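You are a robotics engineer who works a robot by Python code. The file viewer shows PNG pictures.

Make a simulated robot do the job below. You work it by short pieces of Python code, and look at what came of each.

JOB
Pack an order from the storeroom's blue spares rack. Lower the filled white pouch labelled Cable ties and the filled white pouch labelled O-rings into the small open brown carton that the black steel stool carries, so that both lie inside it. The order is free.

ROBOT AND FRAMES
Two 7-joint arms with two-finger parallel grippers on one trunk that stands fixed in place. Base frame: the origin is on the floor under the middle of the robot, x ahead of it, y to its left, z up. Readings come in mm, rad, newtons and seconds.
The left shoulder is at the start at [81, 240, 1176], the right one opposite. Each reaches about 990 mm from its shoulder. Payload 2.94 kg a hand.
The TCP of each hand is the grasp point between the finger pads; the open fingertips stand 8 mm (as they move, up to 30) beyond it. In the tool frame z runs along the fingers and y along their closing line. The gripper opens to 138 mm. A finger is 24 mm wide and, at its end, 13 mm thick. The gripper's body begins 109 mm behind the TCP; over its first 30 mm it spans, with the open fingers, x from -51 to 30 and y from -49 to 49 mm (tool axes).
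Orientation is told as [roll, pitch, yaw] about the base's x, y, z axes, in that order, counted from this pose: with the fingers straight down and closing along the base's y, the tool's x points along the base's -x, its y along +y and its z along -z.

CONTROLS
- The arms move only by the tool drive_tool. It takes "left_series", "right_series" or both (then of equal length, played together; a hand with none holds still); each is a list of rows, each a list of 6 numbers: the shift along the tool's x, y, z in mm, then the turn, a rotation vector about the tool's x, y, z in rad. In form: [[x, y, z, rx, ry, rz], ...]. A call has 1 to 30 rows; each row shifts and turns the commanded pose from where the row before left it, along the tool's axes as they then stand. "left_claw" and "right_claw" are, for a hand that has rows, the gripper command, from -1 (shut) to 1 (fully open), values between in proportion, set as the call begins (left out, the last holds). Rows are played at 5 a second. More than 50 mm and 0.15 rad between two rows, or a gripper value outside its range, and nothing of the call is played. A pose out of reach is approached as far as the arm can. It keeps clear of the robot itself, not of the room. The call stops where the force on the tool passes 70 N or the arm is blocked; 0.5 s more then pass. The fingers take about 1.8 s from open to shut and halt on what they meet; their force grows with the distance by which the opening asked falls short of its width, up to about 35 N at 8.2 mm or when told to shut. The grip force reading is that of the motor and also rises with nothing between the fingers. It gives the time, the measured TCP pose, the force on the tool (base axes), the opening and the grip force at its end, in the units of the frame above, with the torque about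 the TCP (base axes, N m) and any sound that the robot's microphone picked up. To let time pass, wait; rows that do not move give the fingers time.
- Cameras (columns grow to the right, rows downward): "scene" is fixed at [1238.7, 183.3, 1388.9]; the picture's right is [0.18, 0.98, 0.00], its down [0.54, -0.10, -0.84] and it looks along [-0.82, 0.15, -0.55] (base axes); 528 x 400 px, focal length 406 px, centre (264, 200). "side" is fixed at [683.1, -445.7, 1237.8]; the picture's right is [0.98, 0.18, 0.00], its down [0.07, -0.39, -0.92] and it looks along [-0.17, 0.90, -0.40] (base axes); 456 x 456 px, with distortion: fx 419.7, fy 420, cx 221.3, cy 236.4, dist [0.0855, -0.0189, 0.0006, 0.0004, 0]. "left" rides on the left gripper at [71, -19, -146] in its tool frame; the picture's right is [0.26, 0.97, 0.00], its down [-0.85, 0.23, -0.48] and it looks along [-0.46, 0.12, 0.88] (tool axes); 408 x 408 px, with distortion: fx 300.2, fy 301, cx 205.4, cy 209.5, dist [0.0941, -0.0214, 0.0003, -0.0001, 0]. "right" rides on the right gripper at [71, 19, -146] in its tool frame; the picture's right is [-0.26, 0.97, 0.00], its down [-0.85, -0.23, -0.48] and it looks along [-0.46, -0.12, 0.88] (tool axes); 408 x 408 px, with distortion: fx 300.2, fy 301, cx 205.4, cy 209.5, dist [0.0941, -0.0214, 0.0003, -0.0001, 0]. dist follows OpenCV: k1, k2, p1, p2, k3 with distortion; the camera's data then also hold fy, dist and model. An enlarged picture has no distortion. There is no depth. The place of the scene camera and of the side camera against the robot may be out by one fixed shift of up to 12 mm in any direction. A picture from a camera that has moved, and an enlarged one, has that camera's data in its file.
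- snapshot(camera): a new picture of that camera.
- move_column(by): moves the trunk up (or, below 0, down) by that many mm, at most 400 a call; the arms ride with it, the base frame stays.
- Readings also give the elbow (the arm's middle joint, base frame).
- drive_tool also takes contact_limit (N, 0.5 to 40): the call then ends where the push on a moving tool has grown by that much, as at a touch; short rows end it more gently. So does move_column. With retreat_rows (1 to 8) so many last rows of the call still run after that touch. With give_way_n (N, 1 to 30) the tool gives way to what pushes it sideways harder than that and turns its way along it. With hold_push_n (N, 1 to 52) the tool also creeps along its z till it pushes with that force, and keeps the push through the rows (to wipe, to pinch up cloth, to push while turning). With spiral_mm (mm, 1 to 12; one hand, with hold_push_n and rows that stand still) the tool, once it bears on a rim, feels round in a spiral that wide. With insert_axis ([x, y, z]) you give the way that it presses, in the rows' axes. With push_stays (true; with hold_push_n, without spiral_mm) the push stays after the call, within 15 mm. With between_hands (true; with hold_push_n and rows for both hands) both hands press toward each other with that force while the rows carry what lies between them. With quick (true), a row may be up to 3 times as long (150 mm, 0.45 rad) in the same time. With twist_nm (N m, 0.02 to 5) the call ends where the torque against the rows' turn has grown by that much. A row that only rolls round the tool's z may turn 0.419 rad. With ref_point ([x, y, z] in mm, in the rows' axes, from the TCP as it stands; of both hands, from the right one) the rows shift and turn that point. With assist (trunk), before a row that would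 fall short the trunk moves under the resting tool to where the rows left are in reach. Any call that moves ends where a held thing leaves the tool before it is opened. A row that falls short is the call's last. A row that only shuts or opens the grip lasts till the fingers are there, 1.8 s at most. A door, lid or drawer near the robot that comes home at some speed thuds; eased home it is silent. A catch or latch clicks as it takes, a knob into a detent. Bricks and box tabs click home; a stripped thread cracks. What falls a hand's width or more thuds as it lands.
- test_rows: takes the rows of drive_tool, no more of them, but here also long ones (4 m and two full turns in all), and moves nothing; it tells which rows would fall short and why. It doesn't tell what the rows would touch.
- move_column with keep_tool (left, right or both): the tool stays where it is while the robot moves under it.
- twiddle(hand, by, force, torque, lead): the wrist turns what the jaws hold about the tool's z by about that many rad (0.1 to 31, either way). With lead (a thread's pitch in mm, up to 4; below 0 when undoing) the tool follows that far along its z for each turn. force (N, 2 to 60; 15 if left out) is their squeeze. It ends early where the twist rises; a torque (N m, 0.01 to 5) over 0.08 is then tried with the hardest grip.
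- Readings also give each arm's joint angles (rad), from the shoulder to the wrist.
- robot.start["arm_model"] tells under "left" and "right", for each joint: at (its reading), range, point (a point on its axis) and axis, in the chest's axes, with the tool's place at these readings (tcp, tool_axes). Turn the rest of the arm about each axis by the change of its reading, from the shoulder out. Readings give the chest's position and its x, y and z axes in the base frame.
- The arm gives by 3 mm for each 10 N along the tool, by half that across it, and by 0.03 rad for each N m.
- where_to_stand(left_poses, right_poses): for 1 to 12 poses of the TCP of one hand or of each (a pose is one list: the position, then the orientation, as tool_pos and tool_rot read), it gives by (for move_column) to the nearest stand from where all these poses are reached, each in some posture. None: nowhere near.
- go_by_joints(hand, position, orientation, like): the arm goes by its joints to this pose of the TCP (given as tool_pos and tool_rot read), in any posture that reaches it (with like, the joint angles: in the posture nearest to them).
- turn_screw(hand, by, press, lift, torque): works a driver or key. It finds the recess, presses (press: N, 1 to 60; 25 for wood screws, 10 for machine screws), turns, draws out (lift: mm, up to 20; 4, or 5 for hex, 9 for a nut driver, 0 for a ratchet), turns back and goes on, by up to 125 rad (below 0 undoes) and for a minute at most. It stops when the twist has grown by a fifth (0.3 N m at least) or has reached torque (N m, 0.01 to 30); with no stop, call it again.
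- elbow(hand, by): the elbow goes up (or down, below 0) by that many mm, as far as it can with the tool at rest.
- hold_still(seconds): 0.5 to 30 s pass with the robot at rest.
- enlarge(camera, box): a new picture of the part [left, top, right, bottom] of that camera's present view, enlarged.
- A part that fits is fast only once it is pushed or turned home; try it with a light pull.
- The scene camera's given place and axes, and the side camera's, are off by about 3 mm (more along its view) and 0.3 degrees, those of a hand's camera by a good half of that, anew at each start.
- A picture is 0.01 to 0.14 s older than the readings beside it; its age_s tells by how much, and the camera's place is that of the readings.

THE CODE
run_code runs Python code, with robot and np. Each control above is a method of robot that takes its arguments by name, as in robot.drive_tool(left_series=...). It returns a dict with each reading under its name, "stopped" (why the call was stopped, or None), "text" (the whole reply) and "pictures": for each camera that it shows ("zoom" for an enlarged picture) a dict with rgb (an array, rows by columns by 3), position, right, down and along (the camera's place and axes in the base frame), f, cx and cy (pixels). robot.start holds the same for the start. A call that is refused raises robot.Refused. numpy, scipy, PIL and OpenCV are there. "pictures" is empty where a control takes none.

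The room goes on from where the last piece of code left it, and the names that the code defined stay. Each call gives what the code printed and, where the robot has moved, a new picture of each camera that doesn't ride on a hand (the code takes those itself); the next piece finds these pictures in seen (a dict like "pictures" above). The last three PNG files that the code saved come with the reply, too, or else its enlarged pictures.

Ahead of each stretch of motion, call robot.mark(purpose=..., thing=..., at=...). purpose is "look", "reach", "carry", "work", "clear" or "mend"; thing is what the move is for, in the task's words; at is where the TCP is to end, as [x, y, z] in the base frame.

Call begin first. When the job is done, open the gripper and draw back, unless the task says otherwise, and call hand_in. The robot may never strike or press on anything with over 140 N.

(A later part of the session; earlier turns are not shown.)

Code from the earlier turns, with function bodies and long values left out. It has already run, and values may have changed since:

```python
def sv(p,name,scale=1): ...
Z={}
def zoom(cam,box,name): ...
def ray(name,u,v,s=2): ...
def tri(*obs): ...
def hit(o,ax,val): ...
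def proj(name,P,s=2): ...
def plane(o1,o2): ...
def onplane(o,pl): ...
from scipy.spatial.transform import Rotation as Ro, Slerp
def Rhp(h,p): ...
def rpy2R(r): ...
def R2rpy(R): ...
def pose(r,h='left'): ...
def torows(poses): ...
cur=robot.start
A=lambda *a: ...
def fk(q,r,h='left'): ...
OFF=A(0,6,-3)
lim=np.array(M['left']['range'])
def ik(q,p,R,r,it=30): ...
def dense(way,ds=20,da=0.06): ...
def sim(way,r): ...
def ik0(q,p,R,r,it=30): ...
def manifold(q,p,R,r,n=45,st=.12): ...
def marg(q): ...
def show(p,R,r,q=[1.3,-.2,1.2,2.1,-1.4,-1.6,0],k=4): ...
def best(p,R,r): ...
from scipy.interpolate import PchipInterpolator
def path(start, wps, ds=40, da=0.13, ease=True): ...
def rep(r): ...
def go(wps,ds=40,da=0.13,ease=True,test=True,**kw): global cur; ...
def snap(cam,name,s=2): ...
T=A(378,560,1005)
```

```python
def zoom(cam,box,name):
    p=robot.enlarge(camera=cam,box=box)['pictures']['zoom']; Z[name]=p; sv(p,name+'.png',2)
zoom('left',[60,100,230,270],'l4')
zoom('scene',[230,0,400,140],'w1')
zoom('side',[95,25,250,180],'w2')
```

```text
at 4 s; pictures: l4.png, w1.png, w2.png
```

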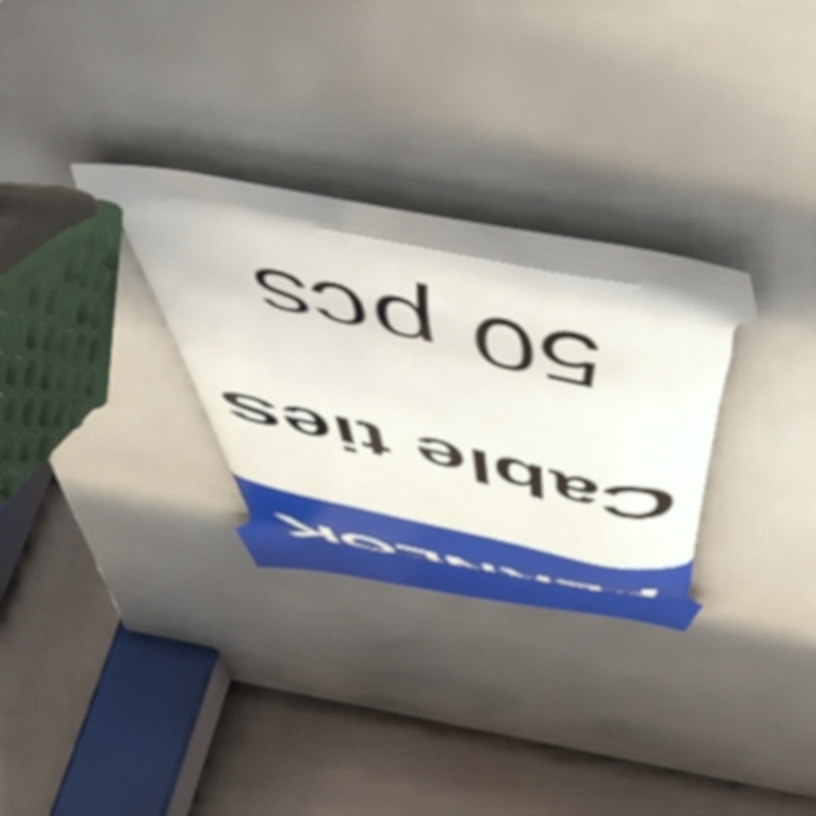

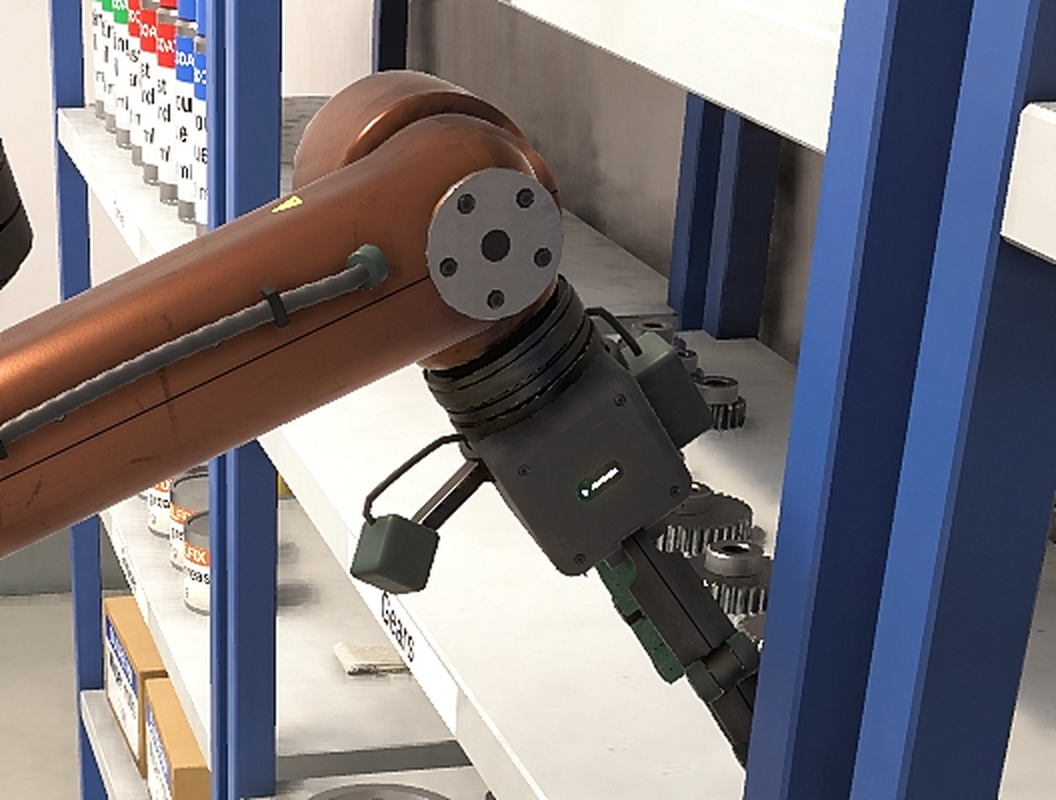

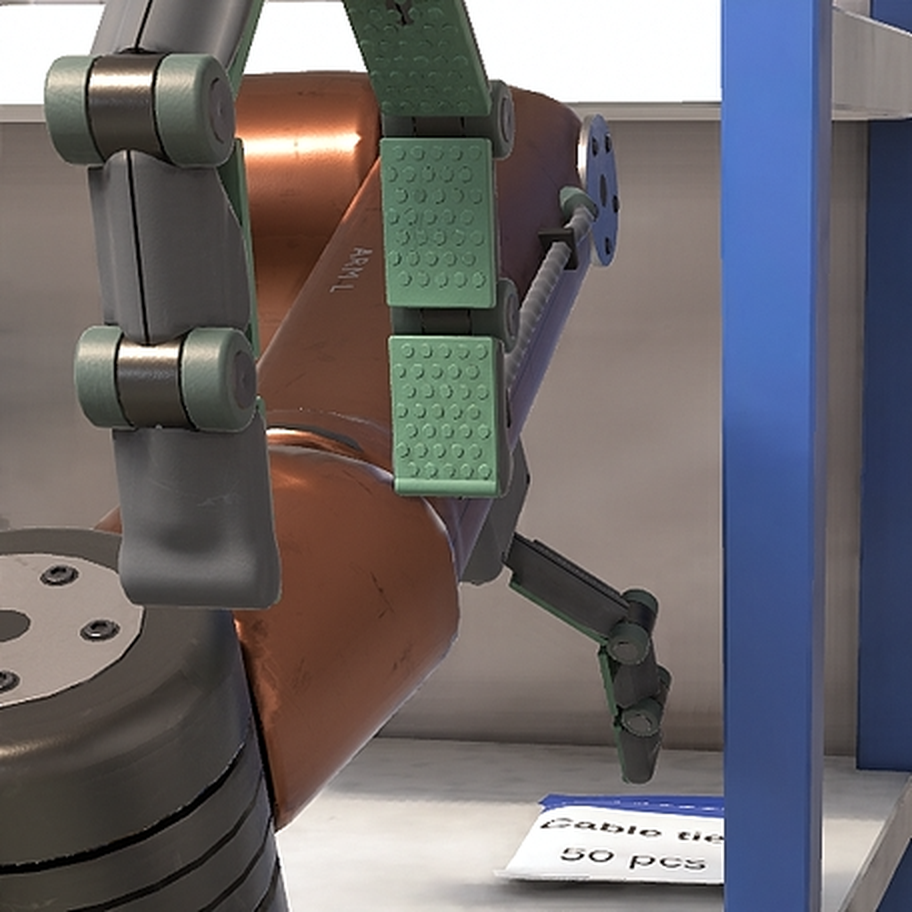

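```python
p,R,pts,axs=fk(cur['left_joint angles'],cur)
x,e=tri(('w1',496,245),('w2',604,190));print('cap',x+OFF,e,'wrist',pts[5],'axis',np.round(axs[5],2).tolist(),(x+OFF-pts[5])@axs[5])
print('cap r',hit(('w1',563,245),0,x[0])-x,hit(('w1',496,168),0,x[0])-x)
print('wrist top',hit(('w2',330,72),1,408)+OFF)
print('post',hit(('w2',723,190),1,514)+OFF)
print('near right',tri(('l4',70,163),('l1',432,543)))
print('near left notch',tri(('l4',756,321),('l1',632,216)))
def trio(*obs):
    A_=np.zeros((3,3));b=np.zeros(3);L=[]
    for o in obs:
        c,d=ray(*o)
        if not o[0].startswith('l'): c=c+OFF
        Mx=np.eye(3)-np.outer(d,d);A_+=Mx;b+=Mx@c;L.append((c,Mx))
    x=np.linalg.solve(A_,b);return x,np.array([np.linalg.norm(Mx@(x-c)) for c,Mx in L])
print('near left',trio(('l4',749,273),('s1',196,408)))
print('far left',trio(('l4',686,631),('s1',290,270),('c1',583,252)))
print('far right',trio(('l4',258,567),('c1',853,427)))
print('blue right',trio(('l4',235,477),('c1',704,468)))
print('s',trio(('l4',281,291),('s1',540,388),('c1',347,446)))
print('e',trio(('l4',443,458),('s1',464,335),('c1',464,372)))
for o in [(124,232),(160,310),(200,398),(235,477),(737,327),(725,380),(712,450),(693,560)]: print(hit(('l4',)+o,2,926))
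print('post corner',trio(('l3',69,38),('l1',170,485)))
pl=plane(('l3',310,0),('l3',816,134))
for o in [('l1',80,459),('l1',272,0)]: print(onplane(o,pl))
print(hit(('l3',310,0),2,918),hit(('l3',816,134),2,918))
```

```text
cap [ 478.   415.3 1221. ] [1.6 1.6] wrist [ 371.8  413.2 1214.8] axis [1.0, 0.02, 0.04] 106.42646727764478
cap r [ 0.  22.8 -2.5] [ 0.  -1.3 21.8]
wrist top [ 387.2  414.  1257.8]
post [ 496.8  520.  1221.2]
near right (array([489. , 635. , 928.6]), array([0.9, 0.9]))
near left notch (array([365.2, 637.8, 926. ]), array([0.9, 0.9]))
near left (array([371.4, 612.9, 934.6]), array([1.3, 1.3]))
far left (array([351.7, 788.7, 926.7]), array([2.1, 2.6, 0.9]))
far right (array([470.2, 802.2, 927.2]), array([0.3, 0.3]))
blue right (array([473.8, 758.1, 921.7]), array([0.5, 0.5]))
s (array([454.6, 662.7, 928.4]), array([2.1, 2.9, 1.2]))
e (array([421.6, 714. , 929.1]), array([1.9, 2.5, 1. ]))
[483.  655.1 926. ]
[479.9 680.  926. ]
[475.9 713.5 926. ]
[471.7 750.  926. ]
[367.6 639.8 926. ]
[366.2 658.2 926. ]
[363.4 686.  926. ]
[357.6 740.6 926. ]
post corner (array([496.6, 550.6, 917.7]), array([1.1, 1.1]))
[496.9 520.6 915.7]
[336.5 521.6 912. ]
[426.2 518.6 918. ] [284.7 517.5 918. ]
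at 4 s; pictures: none, as the robot has not moved
```

```python
for dz in (0,150,250):
    r=dict(cur);r['chest position']=np.array(cur['chest position'])+[0,0,dz]
    print('dz',dz)
    for p,h in [(A(423,667,938),90),(A(398,560,960),90),(A(398,480,965),90),(A(400,385,965),90),(A(400,390,965),110),(A(470,350,900),85),(A(580,250,760),70)]:
        L=[]
        for pt in (35,45,55):
            m,q=best(p,Rhp(h,pt),r);L.append((pt,round(float(m),2),np.round(fk(q,r)[2][3]).tolist()))
        print(p,h,L)
for hh,pt in [(90,35),(110,35),(120,35),(110,45),(125,45)]:
    way=[pose(cur),(A(395,640,965),Rhp(90,35)),(A(423,667,938),Rhp(90,35)),(A(398,640,960),Rhp(90,35)),(A(398,520,965),Rhp((90+hh)/2,(35+pt)/2)),(A(410,390,965),Rhp(hh,pt)),(A(500,340,880),Rhp((hh+70)/2,pt)),(A(580,250,780),Rhp(70,50)),(A(615,195,735),Rhp(67,60)),(A(620,195,670),Rhp(67,70))]
    print(hh,pt,robot.test_rows(left_series=torows(way))['text'])
```

```text
dz 0
[423. 667. 938.] 90 [(35, 0.44, [276.0, 260.0, 839.0]), (45, 0.42, [341.0, 236.0, 891.0]), (55, 0.45, [450.0, 173.0, 1139.0])]
[398. 560. 960.] 90 [(35, 0.29, [254.0, 200.0, 829.0]), (45, 0.24, [307.0, 184.0, 868.0]), (55, 0.24, [363.0, 166.0, 928.0])]
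[398. 480. 965.] 90 [(35, 0.18, [234.0, 155.0, 828.0]), (45, 0.14, [281.0, 136.0, 863.0]), (55, 0.11, [327.0, 126.0, 905.0])]
[400. 385. 965.] 90 [(35, 0.08, [208.0, 117.0, 829.0]), (45, 0.02, [243.0, 91.0, 858.0]), (55, -0.01, [280.0, 76.0, 892.0])]
[400. 390. 965.] 110 [(35, 0.03, [252.0, 96.0, 861.0]), (45, 0.01, [278.0, 84.0, 885.0]), (55, -0.02, [305.0, 79.0, 912.0])]
[470. 350. 900.] 85 [(35, 0.11, [192.0, 131.0, 817.0]), (45, 0.05, [217.0, 115.0, 834.0]), (55, 0.01, [244.0, 90.0, 860.0])]
[580. 250. 760.] 70 [(35, 0.23, [194.0, 165.0, 808.0]), (45, 0.18, [201.0, 148.0, 815.0]), (55, 0.14, [214.0, 135.0, 825.0])]
dz 150
[423. 667. 938.] 90 [(35, 0.5, [149.0, 299.0, 938.0]), (45, 0.45, [198.0, 278.0, 951.0]), (55, 0.41, [265.0, 257.0, 982.0])]
[398. 560. 960.] 90 [(35, 0.36, [120.0, 238.0, 930.0]), (45, 0.29, [167.0, 212.0, 941.0]), (55, 0.24, [220.0, 197.0, 962.0])]
[398. 480. 965.] 90 [(35, 0.26, [110.0, 198.0, 931.0]), (45, 0.19, [142.0, 185.0, 939.0]), (55, 0.14, [187.0, 164.0, 956.0])]
[400. 385. 965.] 90 [(35, 0.14, [99.0, 147.0, 941.0]), (45, 0.09, [123.0, 148.0, 944.0]), (55, 0.06, [154.0, 121.0, 959.0])]
[400. 390. 965.] 110 [(35, 0.05, [166.0, 129.0, 960.0]), (45, 0.03, [182.0, 109.0, 973.0]), (55, 0.01, [201.0, 110.0, 979.0])]
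[470. 350. 900.] 85 [(35, 0.2, [122.0, 168.0, 939.0]), (45, 0.17, [135.0, 164.0, 942.0]), (55, 0.13, [153.0, 149.0, 950.0])]
[580. 250. 760.] 70 [(35, 0.29, [188.0, 183.0, 952.0]), (45, 0.28, [185.0, 185.0, 951.0]), (55, 0.29, [189.0, 189.0, 951.0])]
dz 250
[423. 667. 938.] 90 [(35, 0.59, [101.0, 331.0, 1036.0]), (45, 0.53, [133.0, 308.0, 1036.0]), (55, 0.49, [178.0, 292.0, 1045.0])]
[398. 560. 960.] 90 [(35, 0.42, [68.0, 274.0, 1026.0]), (45, 0.37, [90.0, 261.0, 1026.0]), (55, 0.33, [130.0, 236.0, 1031.0])]
[398. 480. 965.] 90 [(35, 0.32, [64.0, 220.0, 1026.0]), (45, 0.29, [80.0, 222.0, 1026.0]), (55, 0.24, [112.0, 194.0, 1032.0])]
[400. 385. 965.] 90 [(35, 0.22, [62.0, 177.0, 1032.0]), (45, 0.2, [72.0, 172.0, 1033.0]), (55, 0.16, [90.0, 158.0, 1037.0])]
[400. 390. 965.] 110 [(35, 0.1, [135.0, 139.0, 1049.0]), (45, 0.1, [137.0, 147.0, 1047.0]), (55, 0.08, [144.0, 143.0, 1049.0])]
[470. 350. 900.] 85 [(35, 0.29, [109.0, 202.0, 1031.0]), (45, 0.28, [110.0, 199.0, 1032.0]), (55, 0.24, [117.0, 184.0, 1035.0])]
[580. 250. 760.] 70 [(35, 0.28, [223.0, 173.0, 1068.0]), (45, 0.3, [207.0, 186.0, 1058.0]), (55, 0.32, [201.0, 196.0, 1055.0])]
90 35 left hand would fall short: row 5, 6, 7, 8, 9 (row 5: the arm would meet the robot's body; short by 4.0 mm and 0.0 rad; another posture of the arm reaches the last pose; with assist the robot looks for a place from which the rows are in reach)
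110 35 left hand would fall short: row 5, 6, 7, 8, 9 (row 5: the arm would meet the robot's body; short by 20.0 mm and 0.035 rad; another posture of the arm reaches the last pose; with assist the robot looks for a place from which the rows are in reach)
120 35 left hand would fall short: row 5, 6, 7, 8, 9 (row 5: the arm would meet the robot's body; short by 22.0 mm and 0.052 rad; another posture of the arm reaches the last pose; with assist the robot looks for a place from which the rows are in reach)
110 45 left hand would fall short: row 5, 6, 7, 8, 9 (row 5: the arm would meet the robot's body; short by 24.0 mm and 0.035 rad; another posture of the arm reaches the last pose; with assist the robot looks for a place from which the rows are in reach)
125 45 left hand would fall short: row 5, 6, 7, 8, 9 (row 5: the arm would meet the robot's body; short by 16.0 mm and 0.035 rad; another posture of the arm reaches the last pose; with assist the robot looks for a place from which the rows are in reach)
at 4 s; pictures: scene, side
```

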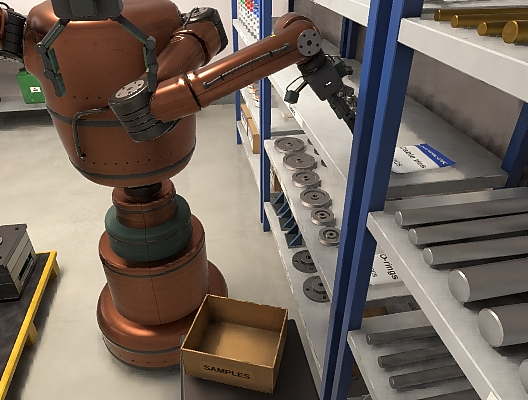

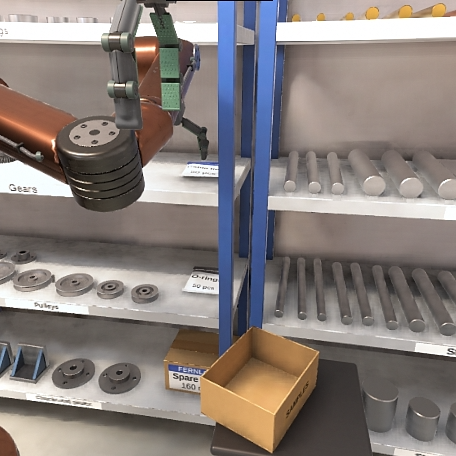

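```python
for hh,pt in [(80,35),(70,35),(60,35),(80,28),(70,28),(70,42)]:
    way=[pose(cur),(A(395,640,965),Rhp(90,35)),(A(423,667,938),Rhp(90,35)),(A(398,640,960),Rhp(90,35)),(A(385,520,965),Rhp((90+hh)/2,(35+pt)/2)),(A(385,390,965),Rhp(hh,pt)),(A(490,320,880),Rhp((hh+67)/2,pt)),(A(580,250,780),Rhp(67,45)),(A(615,195,735),Rhp(67,58)),(A(620,195,670),Rhp(67,70)),
      (A(600,190,730),Rhp(67,62)),(A(420,370,720),Rhp(80,40)),(A(385,520,630),Rhp(90,35)),(A(423,667,578),Rhp(90,35)),(A(390,520,620),Rhp(90,35)),(A(385,400,720),Rhp(80,35)),(A(500,290,745),Rhp(70,45)),(A(615,195,735),Rhp(67,58)),(A(620,195,680),Rhp(67,68))]
    print(hh,pt,robot.test_rows(left_series=torows(way))['text'])
```

```text
80 35 left hand would fall short: row 5, 6, 7, 8, 9, 10, 11, 12, 13, 14, 15, 16, 17, 18 (row 5: joint 2, 3 at its end (1 is at the shoulder); short by 114.0 mm and 0.07 rad; another posture of the arm reaches the last pose; with assist the robot looks for a place from which the rows are in reach)
70 35 every row is in reach
60 35 left hand would fall short: row 5, 6, 7, 8, 9, 10, 11, 12, 15, 16, 17, 18 (row 5: joint 2, 3, 4 at its end (1 is at the shoulder); short by 70.0 mm and 0.14 rad; another posture of the arm reaches the last pose; with assist the robot looks for a place from which the rows are in reach)
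80 28 left hand would fall short: row 5, 6, 7, 8, 9, 10, 11, 12, 15, 16, 17, 18 (row 5: joint 2, 3 at its end (1 is at the shoulder); short by 127.0 mm and 0.105 rad; another posture of the arm reaches the last pose; with assist the robot looks for a place from which the rows are in reach)
70 28 left hand would fall short: row 5, 6, 7, 8, 9, 10, 11, 12, 15, 16, 17, 18 (row 5: joint 2, 3 at its end (1 is at the shoulder); short by 97.0 mm and 0.14 rad; another posture of the arm reaches the last pose; with assist the robot looks for a place from which the rows are in reach)
70 42 left hand would fall short: row 5, 6, 7, 8, 9, 10, 11, 12, 15, 16, 17, 18 (row 5: joint 2, 3 at its end (1 is at the shoulder); short by 77.0 mm and 0.105 rad; another posture of the arm reaches the last pose; with assist the robot looks for a place from which the rows are in reach)
at 4 s; pictures: scene, side
```

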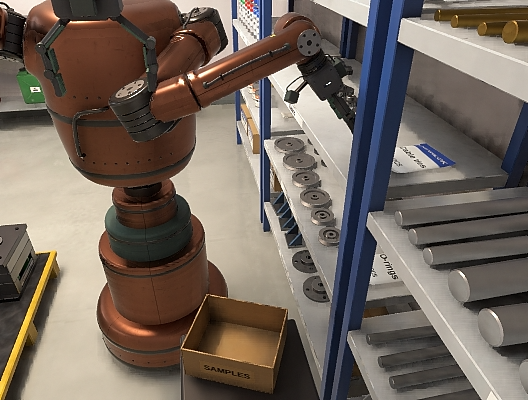

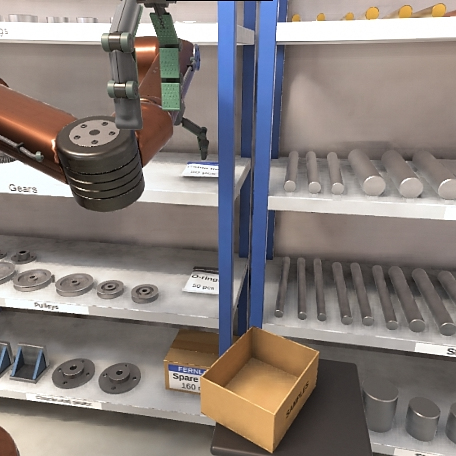

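```python
T=A(421,660,962)
robot.mark(purpose='reach',thing='pouch labelled Cable ties',at=T.tolist())
wps=[(A(385,635,972),Rhp(90,37)),(T,Rhp(90,35))]
def handpts(w):
    e=np.sqrt(63**2-(w/2-21)**2)-40.8;L=[]
    for s in(-1,1):
        for x in(-16,16):
            for y,z in[(w/2+22.5,-73+e),(w/2+20,-80+e),(w/2+22,-31+e),((w/2+22+45)/2,(-73+e-120)/2)]: L.append((x,s*y,z))
        for x in(-12,12): L+= [(x,s*(w/2+13),8+e),(x,s*w/2,8+e)]
        for x in(-30,30): L+= [(x,s*49,-109),(x,s*49,-175)]
    return np.array(L,float)
def boxd(P,lo,hi): return np.linalg.norm(np.maximum(0,np.maximum(np.array(lo)-P,P-np.array(hi))),axis=-1)
POST=([494,517,0],[600,556,2000])
for p,R in path(pose(cur),wps,ds=25,da=.08):
    print(p,round(boxd(p+handpts(138)@R.T,*POST).min()),'wrist',p-257*R[:,2])
go(wps,ds=25,da=.08)
snap('left','l5');zoom('left',[60,60,360,360],'l6');zoom('scene',[340,90,470,200],'c6')
```

```text
[ 376.9  561.3 1005.1] 26 wrist [ 371.2  413.6 1215.3]
[ 376.9  566.3 1002.8] 26 wrist [ 371.7  412.9 1208.9]
[377.2 576.5 998. ] 26 wrist [ 372.9  412.1 1195.5]
[378.  592.  990.9] 25 wrist [ 375.3  412.8 1175.1]
[380.  609.7 982.9] 23 wrist [ 378.8  416.8 1152.7]
[384.1 631.4 973.5] 20 wrist [ 384.   427.3 1129.7]
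[398.6 648.5 966.5] 19 wrist [ 398.6  439.6 1116.1]
[413.4 656.3 963.4] 18 wrist [ 413.4  446.  1111.1]
[421. 660. 962.] 17 wrist [ 421.   449.5 1109.4]
8 rows; every row is in reach
stopped None t 5.7 pos [421.  658.5 960.5] head 90.3 pitch 35.3 roll 0.2
F [0.3, -0.3, 0.1] M [-0.05, 0.0, 0.0] w 138.0 gf 0.0 elbow [395.7, 122.3, 999.2] q [1.309, -0.211, 1.489, 1.957, -1.379, -0.956, 0.216] chest [37.7, 0.3, 1150.8]
at 6 s; pictures: scene, side, l5.png, l6.png, c6.png
```

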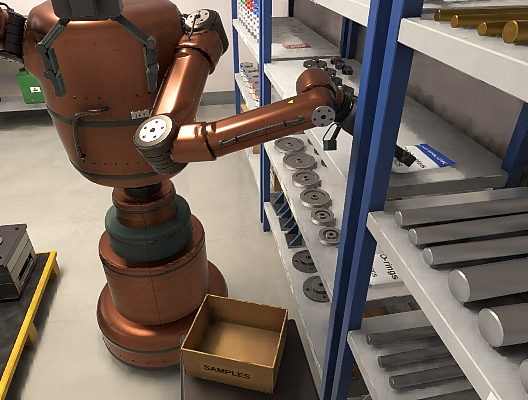

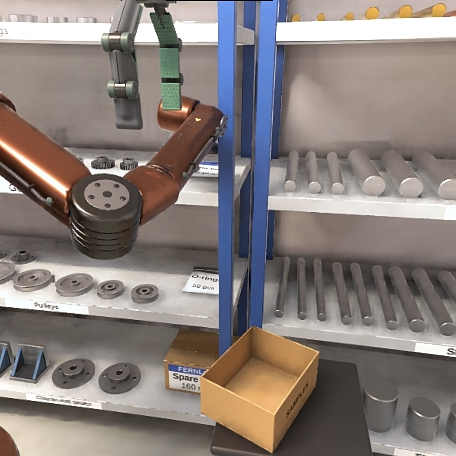

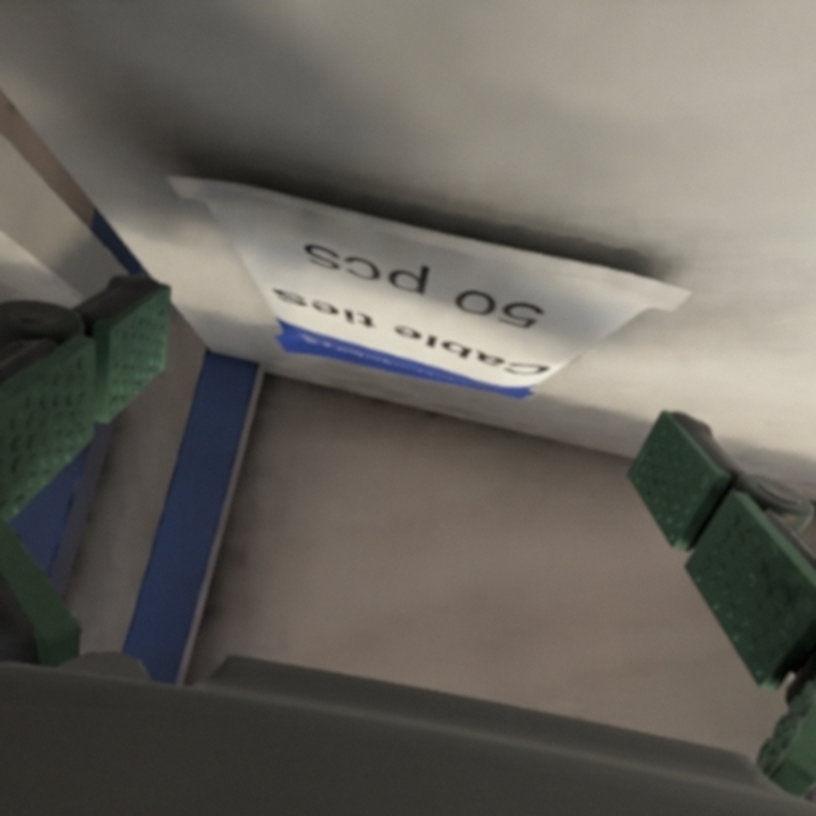

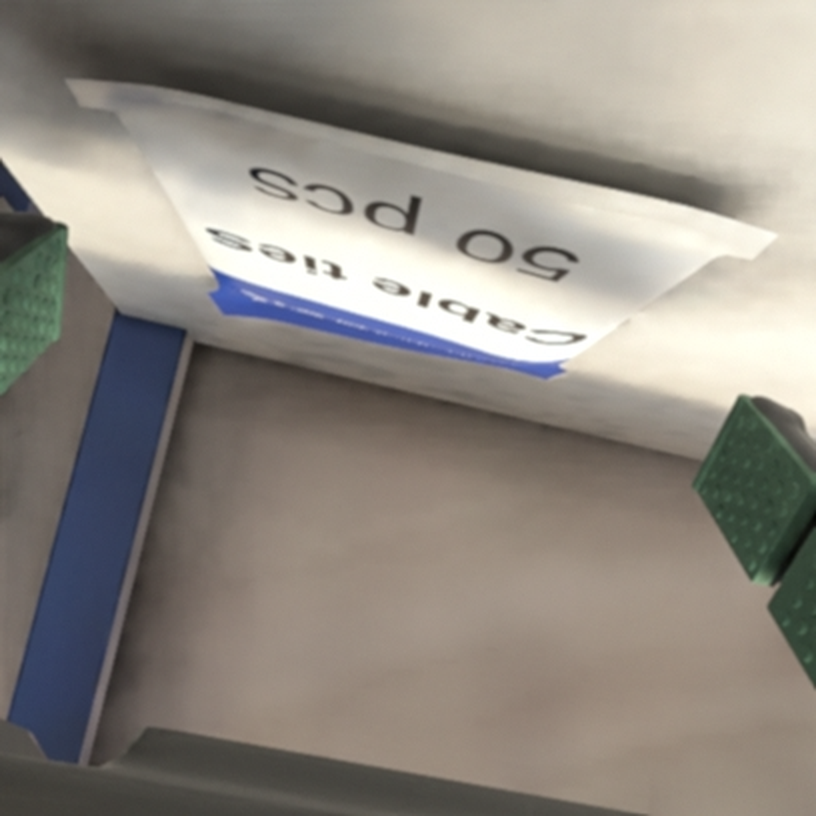

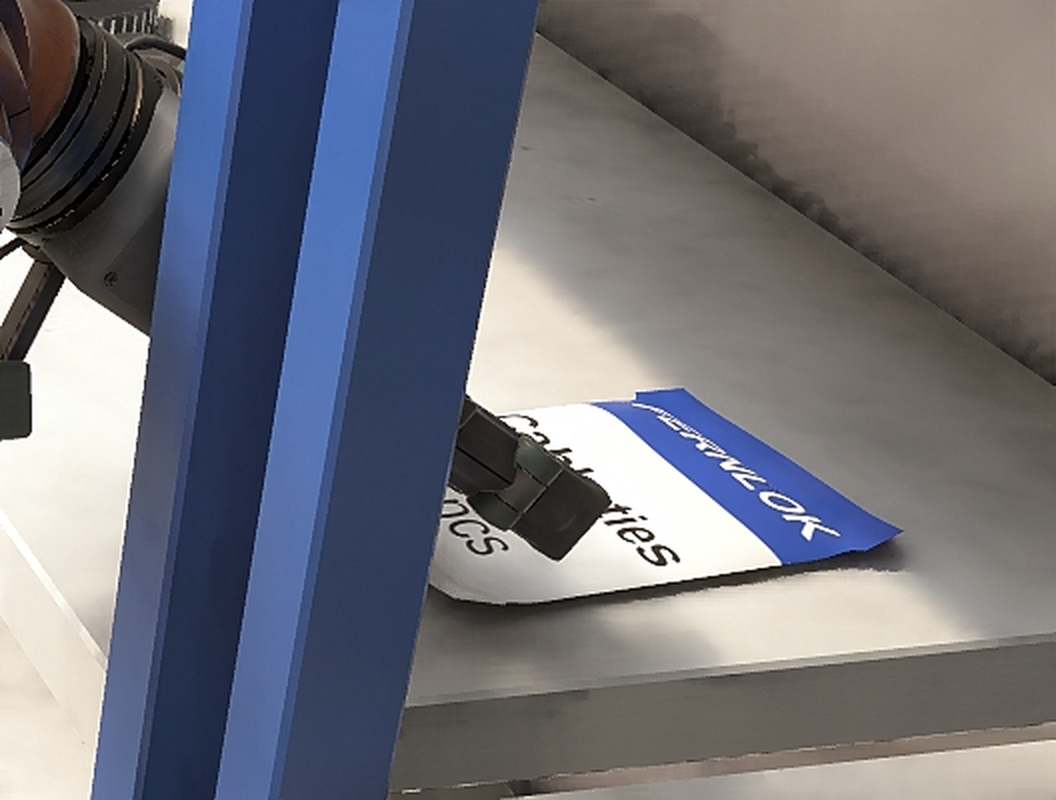

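```python
print('near right',trio(('l4',70,163),('l1',432,543),('l6',66,80)))
print('near right notch',trio(('l1',476,550),('l6',80,106)))
print('near left',trio(('l4',749,273),('l6',778,237)))
print('near left notch',trio(('l4',756,321),('l1',632,216),('l6',752,259)))
print('far left',trio(('l4',686,631),('l6',548,379),('c1',583,252)))
print('far right',trio(('l4',258,567),('c1',853,427),('l6',224,315)))
print('s',trio(('l4',281,291),('l6',275,185),('c1',347,446)))
print('0',trio(('l4',504,344),('l6',484,247)))
def capinfo(r):
    p,R,pts,axs=fk(r['left_joint angles'],r);print('wrist',pts[5],'cap',pts[5]+106*axs[5])
capinfo(cur)
for x,hh,pt in [(398,90,35),(398,80,35),(385,70,35),(398,80,28),(385,70,28),(385,70,42)]:
    way=[pose(cur),(A(423,667,938),Rhp(90,35)),(A(398,640,960),Rhp(90,35)),(A(x,520,965),Rhp((90+hh)/2,(35+pt)/2)),(A(x,390,965),Rhp(hh,pt)),(A(490,320,880),Rhp((hh+67)/2,pt)),(A(580,250,780),Rhp(67,45)),(A(615,195,735),Rhp(67,58)),(A(620,195,670),Rhp(67,70))]
    print(hh,pt,robot.test_rows(left_series=torows(way))['text'][:140])
```

```text
near right (array([487.4, 633.1, 930.7]), array([1.3, 1. , 0.6]))
near right notch (array([489.7, 651.2, 927.6]), array([0.2, 0.2]))
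near left (array([369.9, 618.3, 930.6]), array([0.8, 0.8]))
near left notch (array([364.8, 636.2, 927.9]), array([1.3, 1. , 0.5]))
far left (array([350.7, 789.4, 925.4]), array([1.1, 1.1, 0.4]))
far right (array([470.2, 802. , 928. ]), array([0.9, 0.4, 1.2]))
s (array([453.7, 663.5, 926.8]), array([1.1, 1.2, 0.3]))
0 (array([409.8, 654.8, 932. ]), array([0.6, 0.6]))
wrist [ 420.8  449.7 1109.8] cap [ 524.4  437.1 1090.8]
90 35 left hand would fall short: row 4, 5, 6, 7, 8 (row 4: the arm would meet the robot's body; short by 8.0 mm and 0.0 rad; another posture of t
80 35 every row is in reach
70 35 every row is in reach
80 28 every row is in reach
70 28 every row is in reach
70 42 left hand would fall short: row 4, 5, 6, 7, 8 (row 4: the arm would meet the robot's body; short by 20.0 mm and 0.035 rad; another posture o
at 6 s; pictures: scene, side
```

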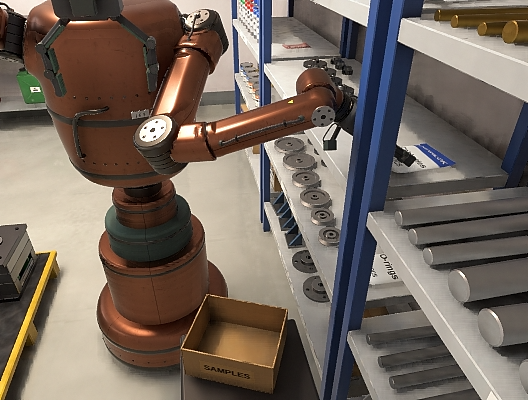

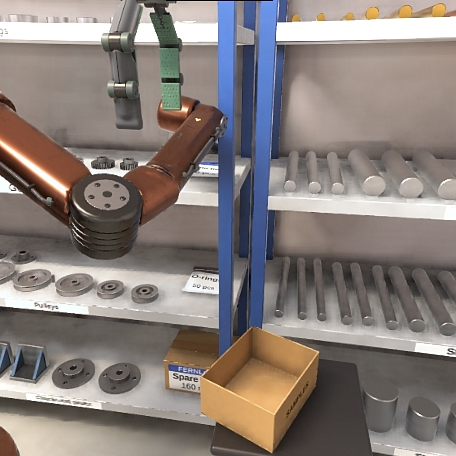

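```python
def claw(w): return w/69.-1
robot.mark(purpose='reach',thing='pouch labelled Cable ties',at=[424.5,668,935])
Rg=Rhp(92.5,35)
ps=path(pose(cur),[(A(424.5,668,942),Rg)],ds=5,da=.02,ease=False)
ps+=[(A(424.5,668,942-1.3*i),Rg) for i in range(1,12)]
cur=robot.drive_tool(left_series=torows(ps),left_claw=claw(134),contact_limit=3);rep(cur);print(cur['text'][:400])
snap('left','l7');zoom('scene',[380,130,460,190],'c7')
```

```text
stopped stopped in row 13 (left hand): the force on the tool changed by as much as was asked; the commanded pose now lies on the row's line, as far along as the tool got t 8.8 pos [424.3 668.9 935.2] head 92.4 pitch 34.7 roll -0.0
F [-0.1, -0.3, 1.4] M [0.0, 0.12, 0.01] w 133.7 gf 1.1 elbow [386.9, 123.7, 986.7] q [1.258, -0.209, 1.504, 1.894, -1.405, -0.918, 0.339] chest [37.7, 0.2, 1150.8]
time: 8.8
left_tool_pos: [424.3, 668.9, 935.2]
left_tool_rot: [-0.001, -0.965, 1.613]
left_force: [-0.1, -0.3, 1.4]
left_moment: [0.0, 0.12, 0.01]
left_grip_width: 133.7
left_gripper_force: 1.1
left_joint angles: [1.258, -0.209, 1.504, 1.894, -1.405, -0.918, 0.339]
left_elbow: [386.9, 123.7, 986.7]
right_tool_pos: [507.2, 49.6, 1167.4]
right_tool_rot: [0.001, 0.001, -0.002]
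right_force: [0.4, 0.8,
at 9 s; pictures: scene, side, l7.png, c7.png
```

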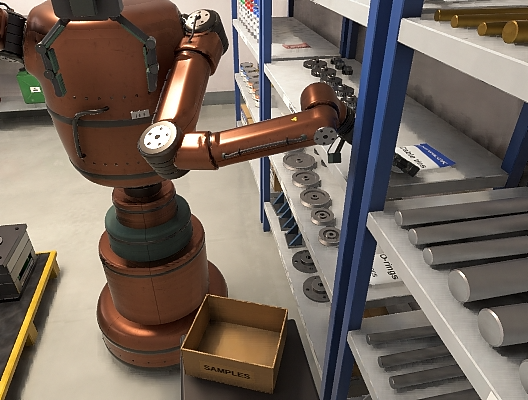

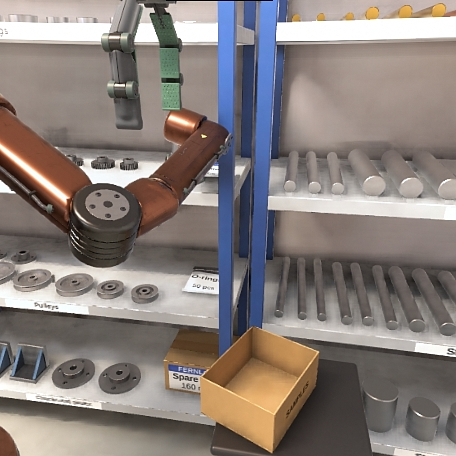

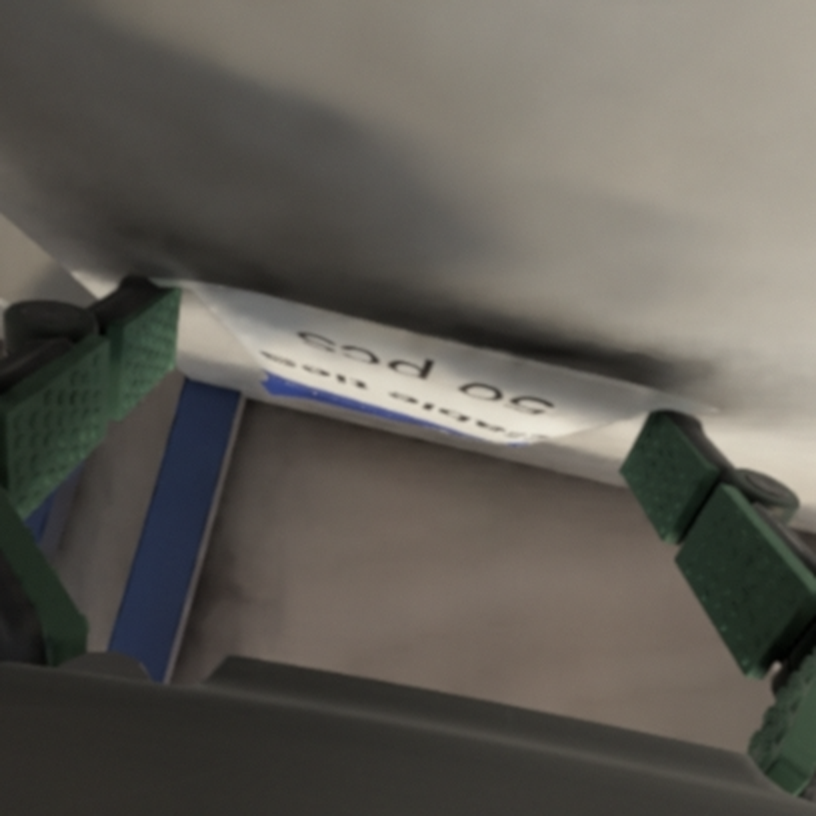

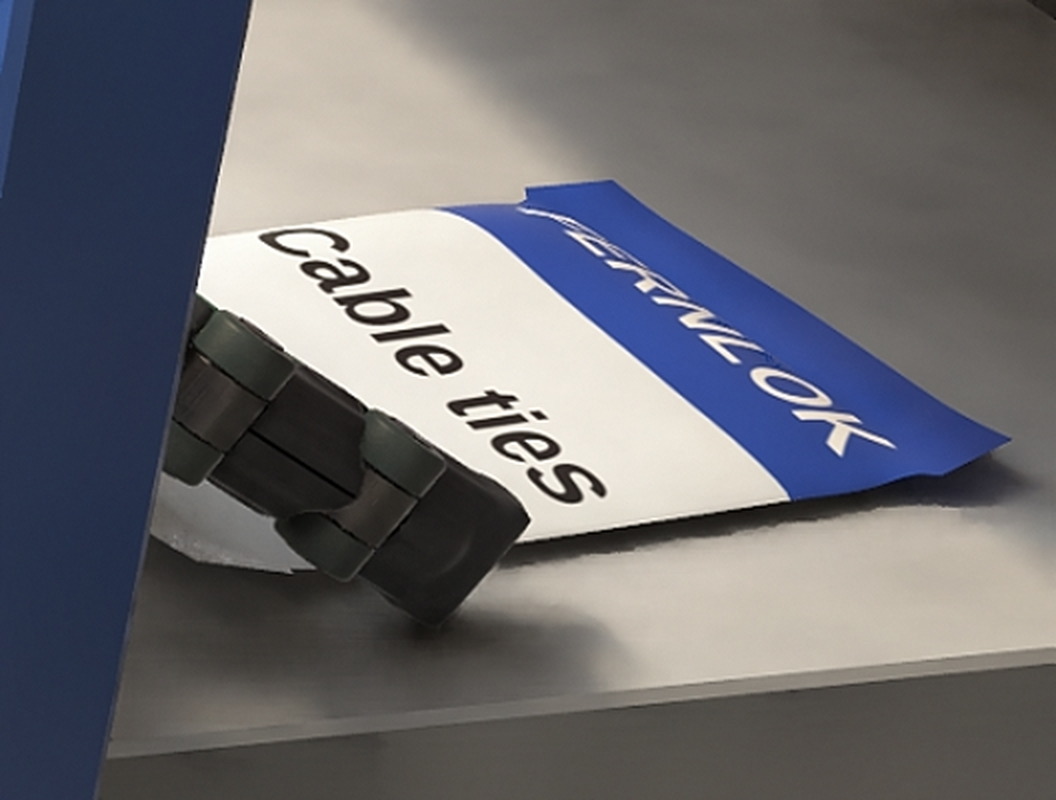

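```python
p,R=pose(cur)
def step(d,R): return [float(v) for v in np.r_[R.T@np.array(d,float),0,0,0]]
cur=robot.drive_tool(left_series=[step([0,0,3.2],R)],left_claw=claw(126));rep(cur)
cur=robot.drive_tool(left_series=[step([0,0,0.6],R)]+[[0]*6]*2,left_claw=claw(103));rep(cur)
snap('left','l8');zoom('scene',[380,130,460,190],'c8')
```

```text
stopped None t 9.5 pos [424.7 667.  938.5] head 92.4 pitch 34.7 roll -0.0
F [0.8, -1.2, 0.2] M [0.01, 0.01, 0.02] w 126.1 gf 0.0 elbow [391.6, 125.4, 986.6] q [1.262, -0.206, 1.503, 1.894, -1.408, -0.922, 0.335] chest [37.7, 0.4, 1150.8]
stopped None t 11.1 pos [423.7 667.6 943.5] head 92.5 pitch 34.1 roll 0.0
F [-1.0, -2.4, 6.3] M [0.02, 0.07, -0.02] w 100.1 gf 2.2 elbow [383.5, 129.7, 988.5] q [1.264, -0.209, 1.497, 1.897, -1.414, -0.92, 0.337] chest [37.7, -0.4, 1150.7]
at 11 s; pictures: scene, side, l8.png, c8.png
```

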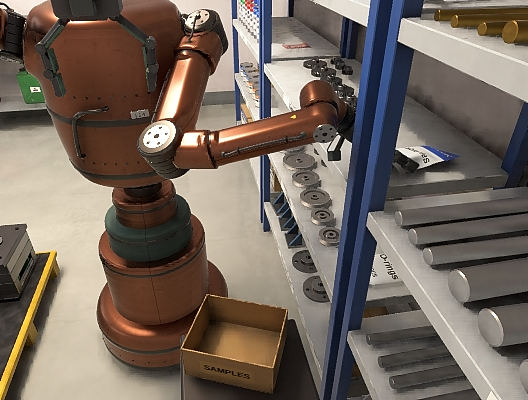

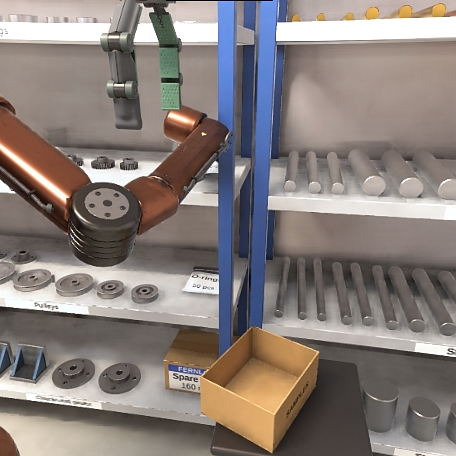

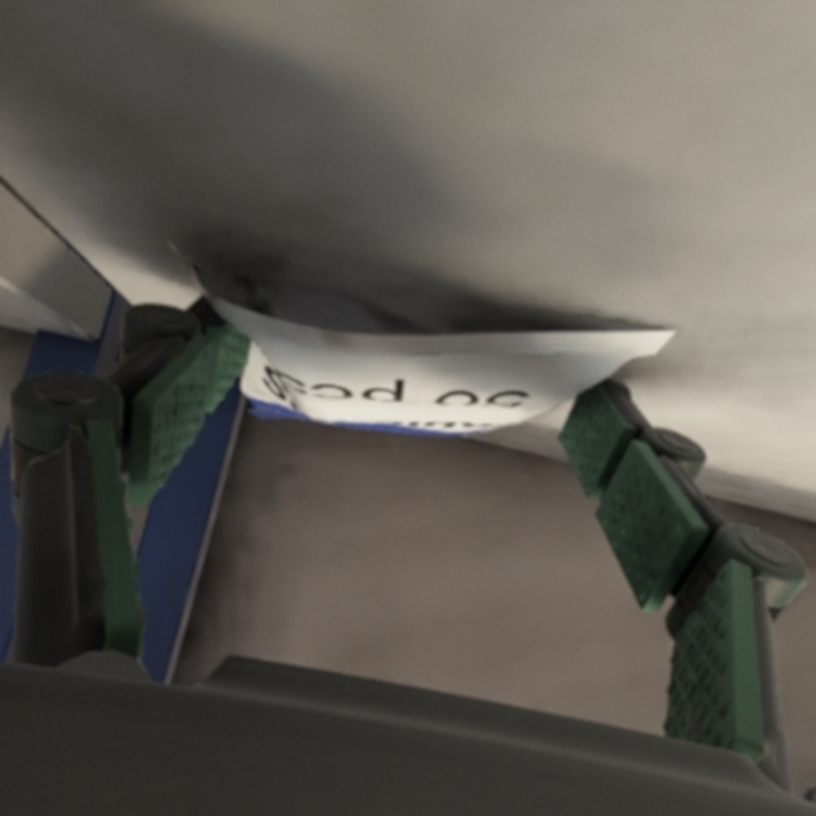

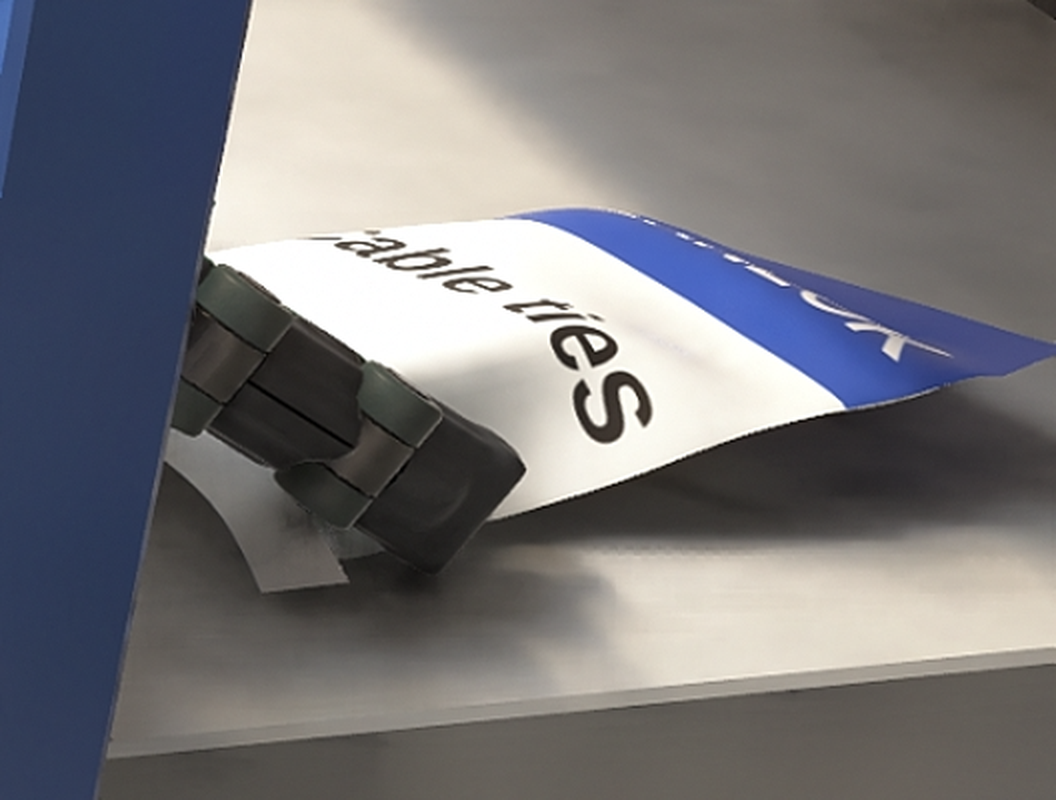

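```python
p,R=pose(cur)
cur=robot.drive_tool(left_series=[step([0,0,3.5],R),step([0,0,2.5],R),step([0,0,.7],R),[0]*6],left_claw=claw(40));rep(cur)
snap('left','l9');zoom('scene',[370,115,470,190],'c9')
```

```text
stopped None t 12.5 pos [424.9 668.9 946.2] head 92.6 pitch 34.8 roll -0.0
F [0.0, 0.4, 2.0] M [0.01, 0.04, 0.01] w 51.8 gf 1.9 elbow [394.7, 127.8, 986.2] q [1.272, -0.199, 1.494, 1.897, -1.415, -0.934, 0.325] chest [37.9, 0.1, 1150.7]
at 13 s; pictures: scene, side, l9.png, c9.png
```

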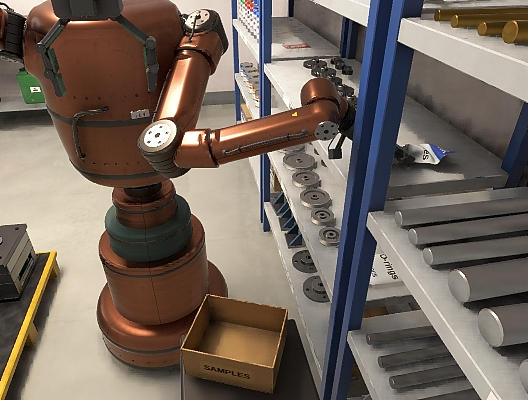

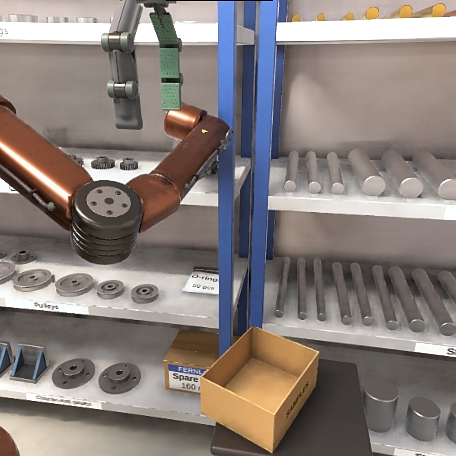

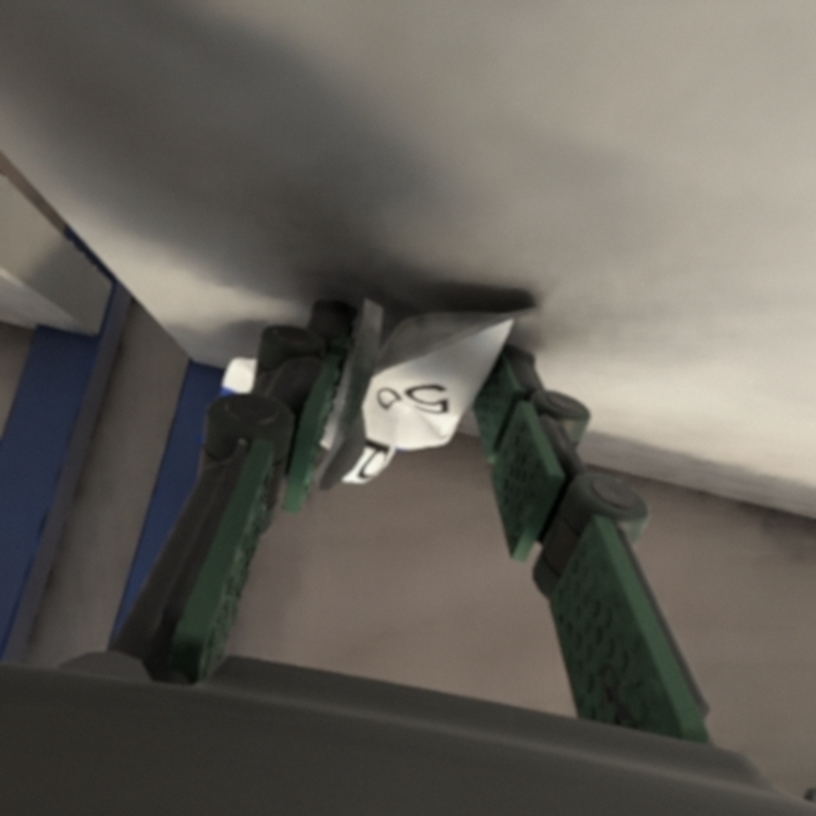

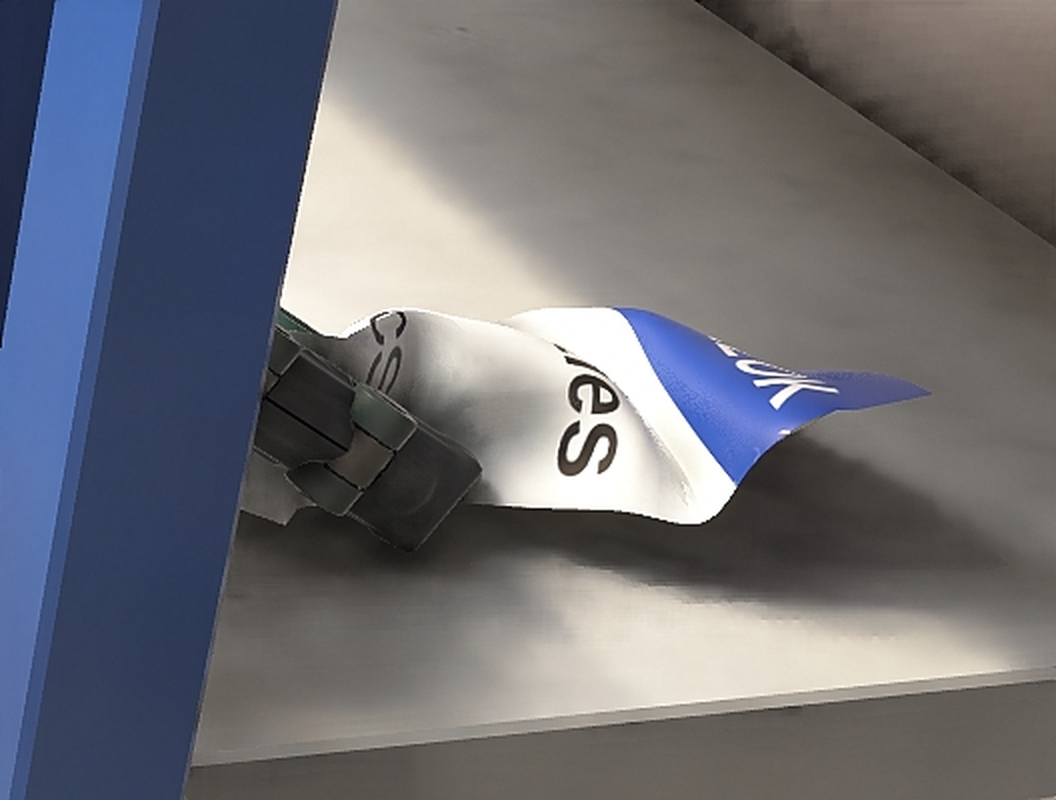

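```python
cur=robot.drive_tool(left_series=[[0]*6],left_claw=claw(16));rep(cur)
snap('left','l9');zoom('scene',[370,115,470,190],'c9')
```

```text
stopped None t 14.4 pos [425.3 669.  946.2] head 92.5 pitch 34.4 roll -0.0
F [0.1, -0.5, 2.3] M [0.04, 0.0, -0.03] w 18.4 gf 8.7 elbow [393.6, 130.9, 984.9] q [1.269, -0.202, 1.492, 1.899, -1.415, -0.93, 0.328] chest [37.5, -0.0, 1151.5]
at 16 s; pictures: scene, side, l9.png, c9.png
```

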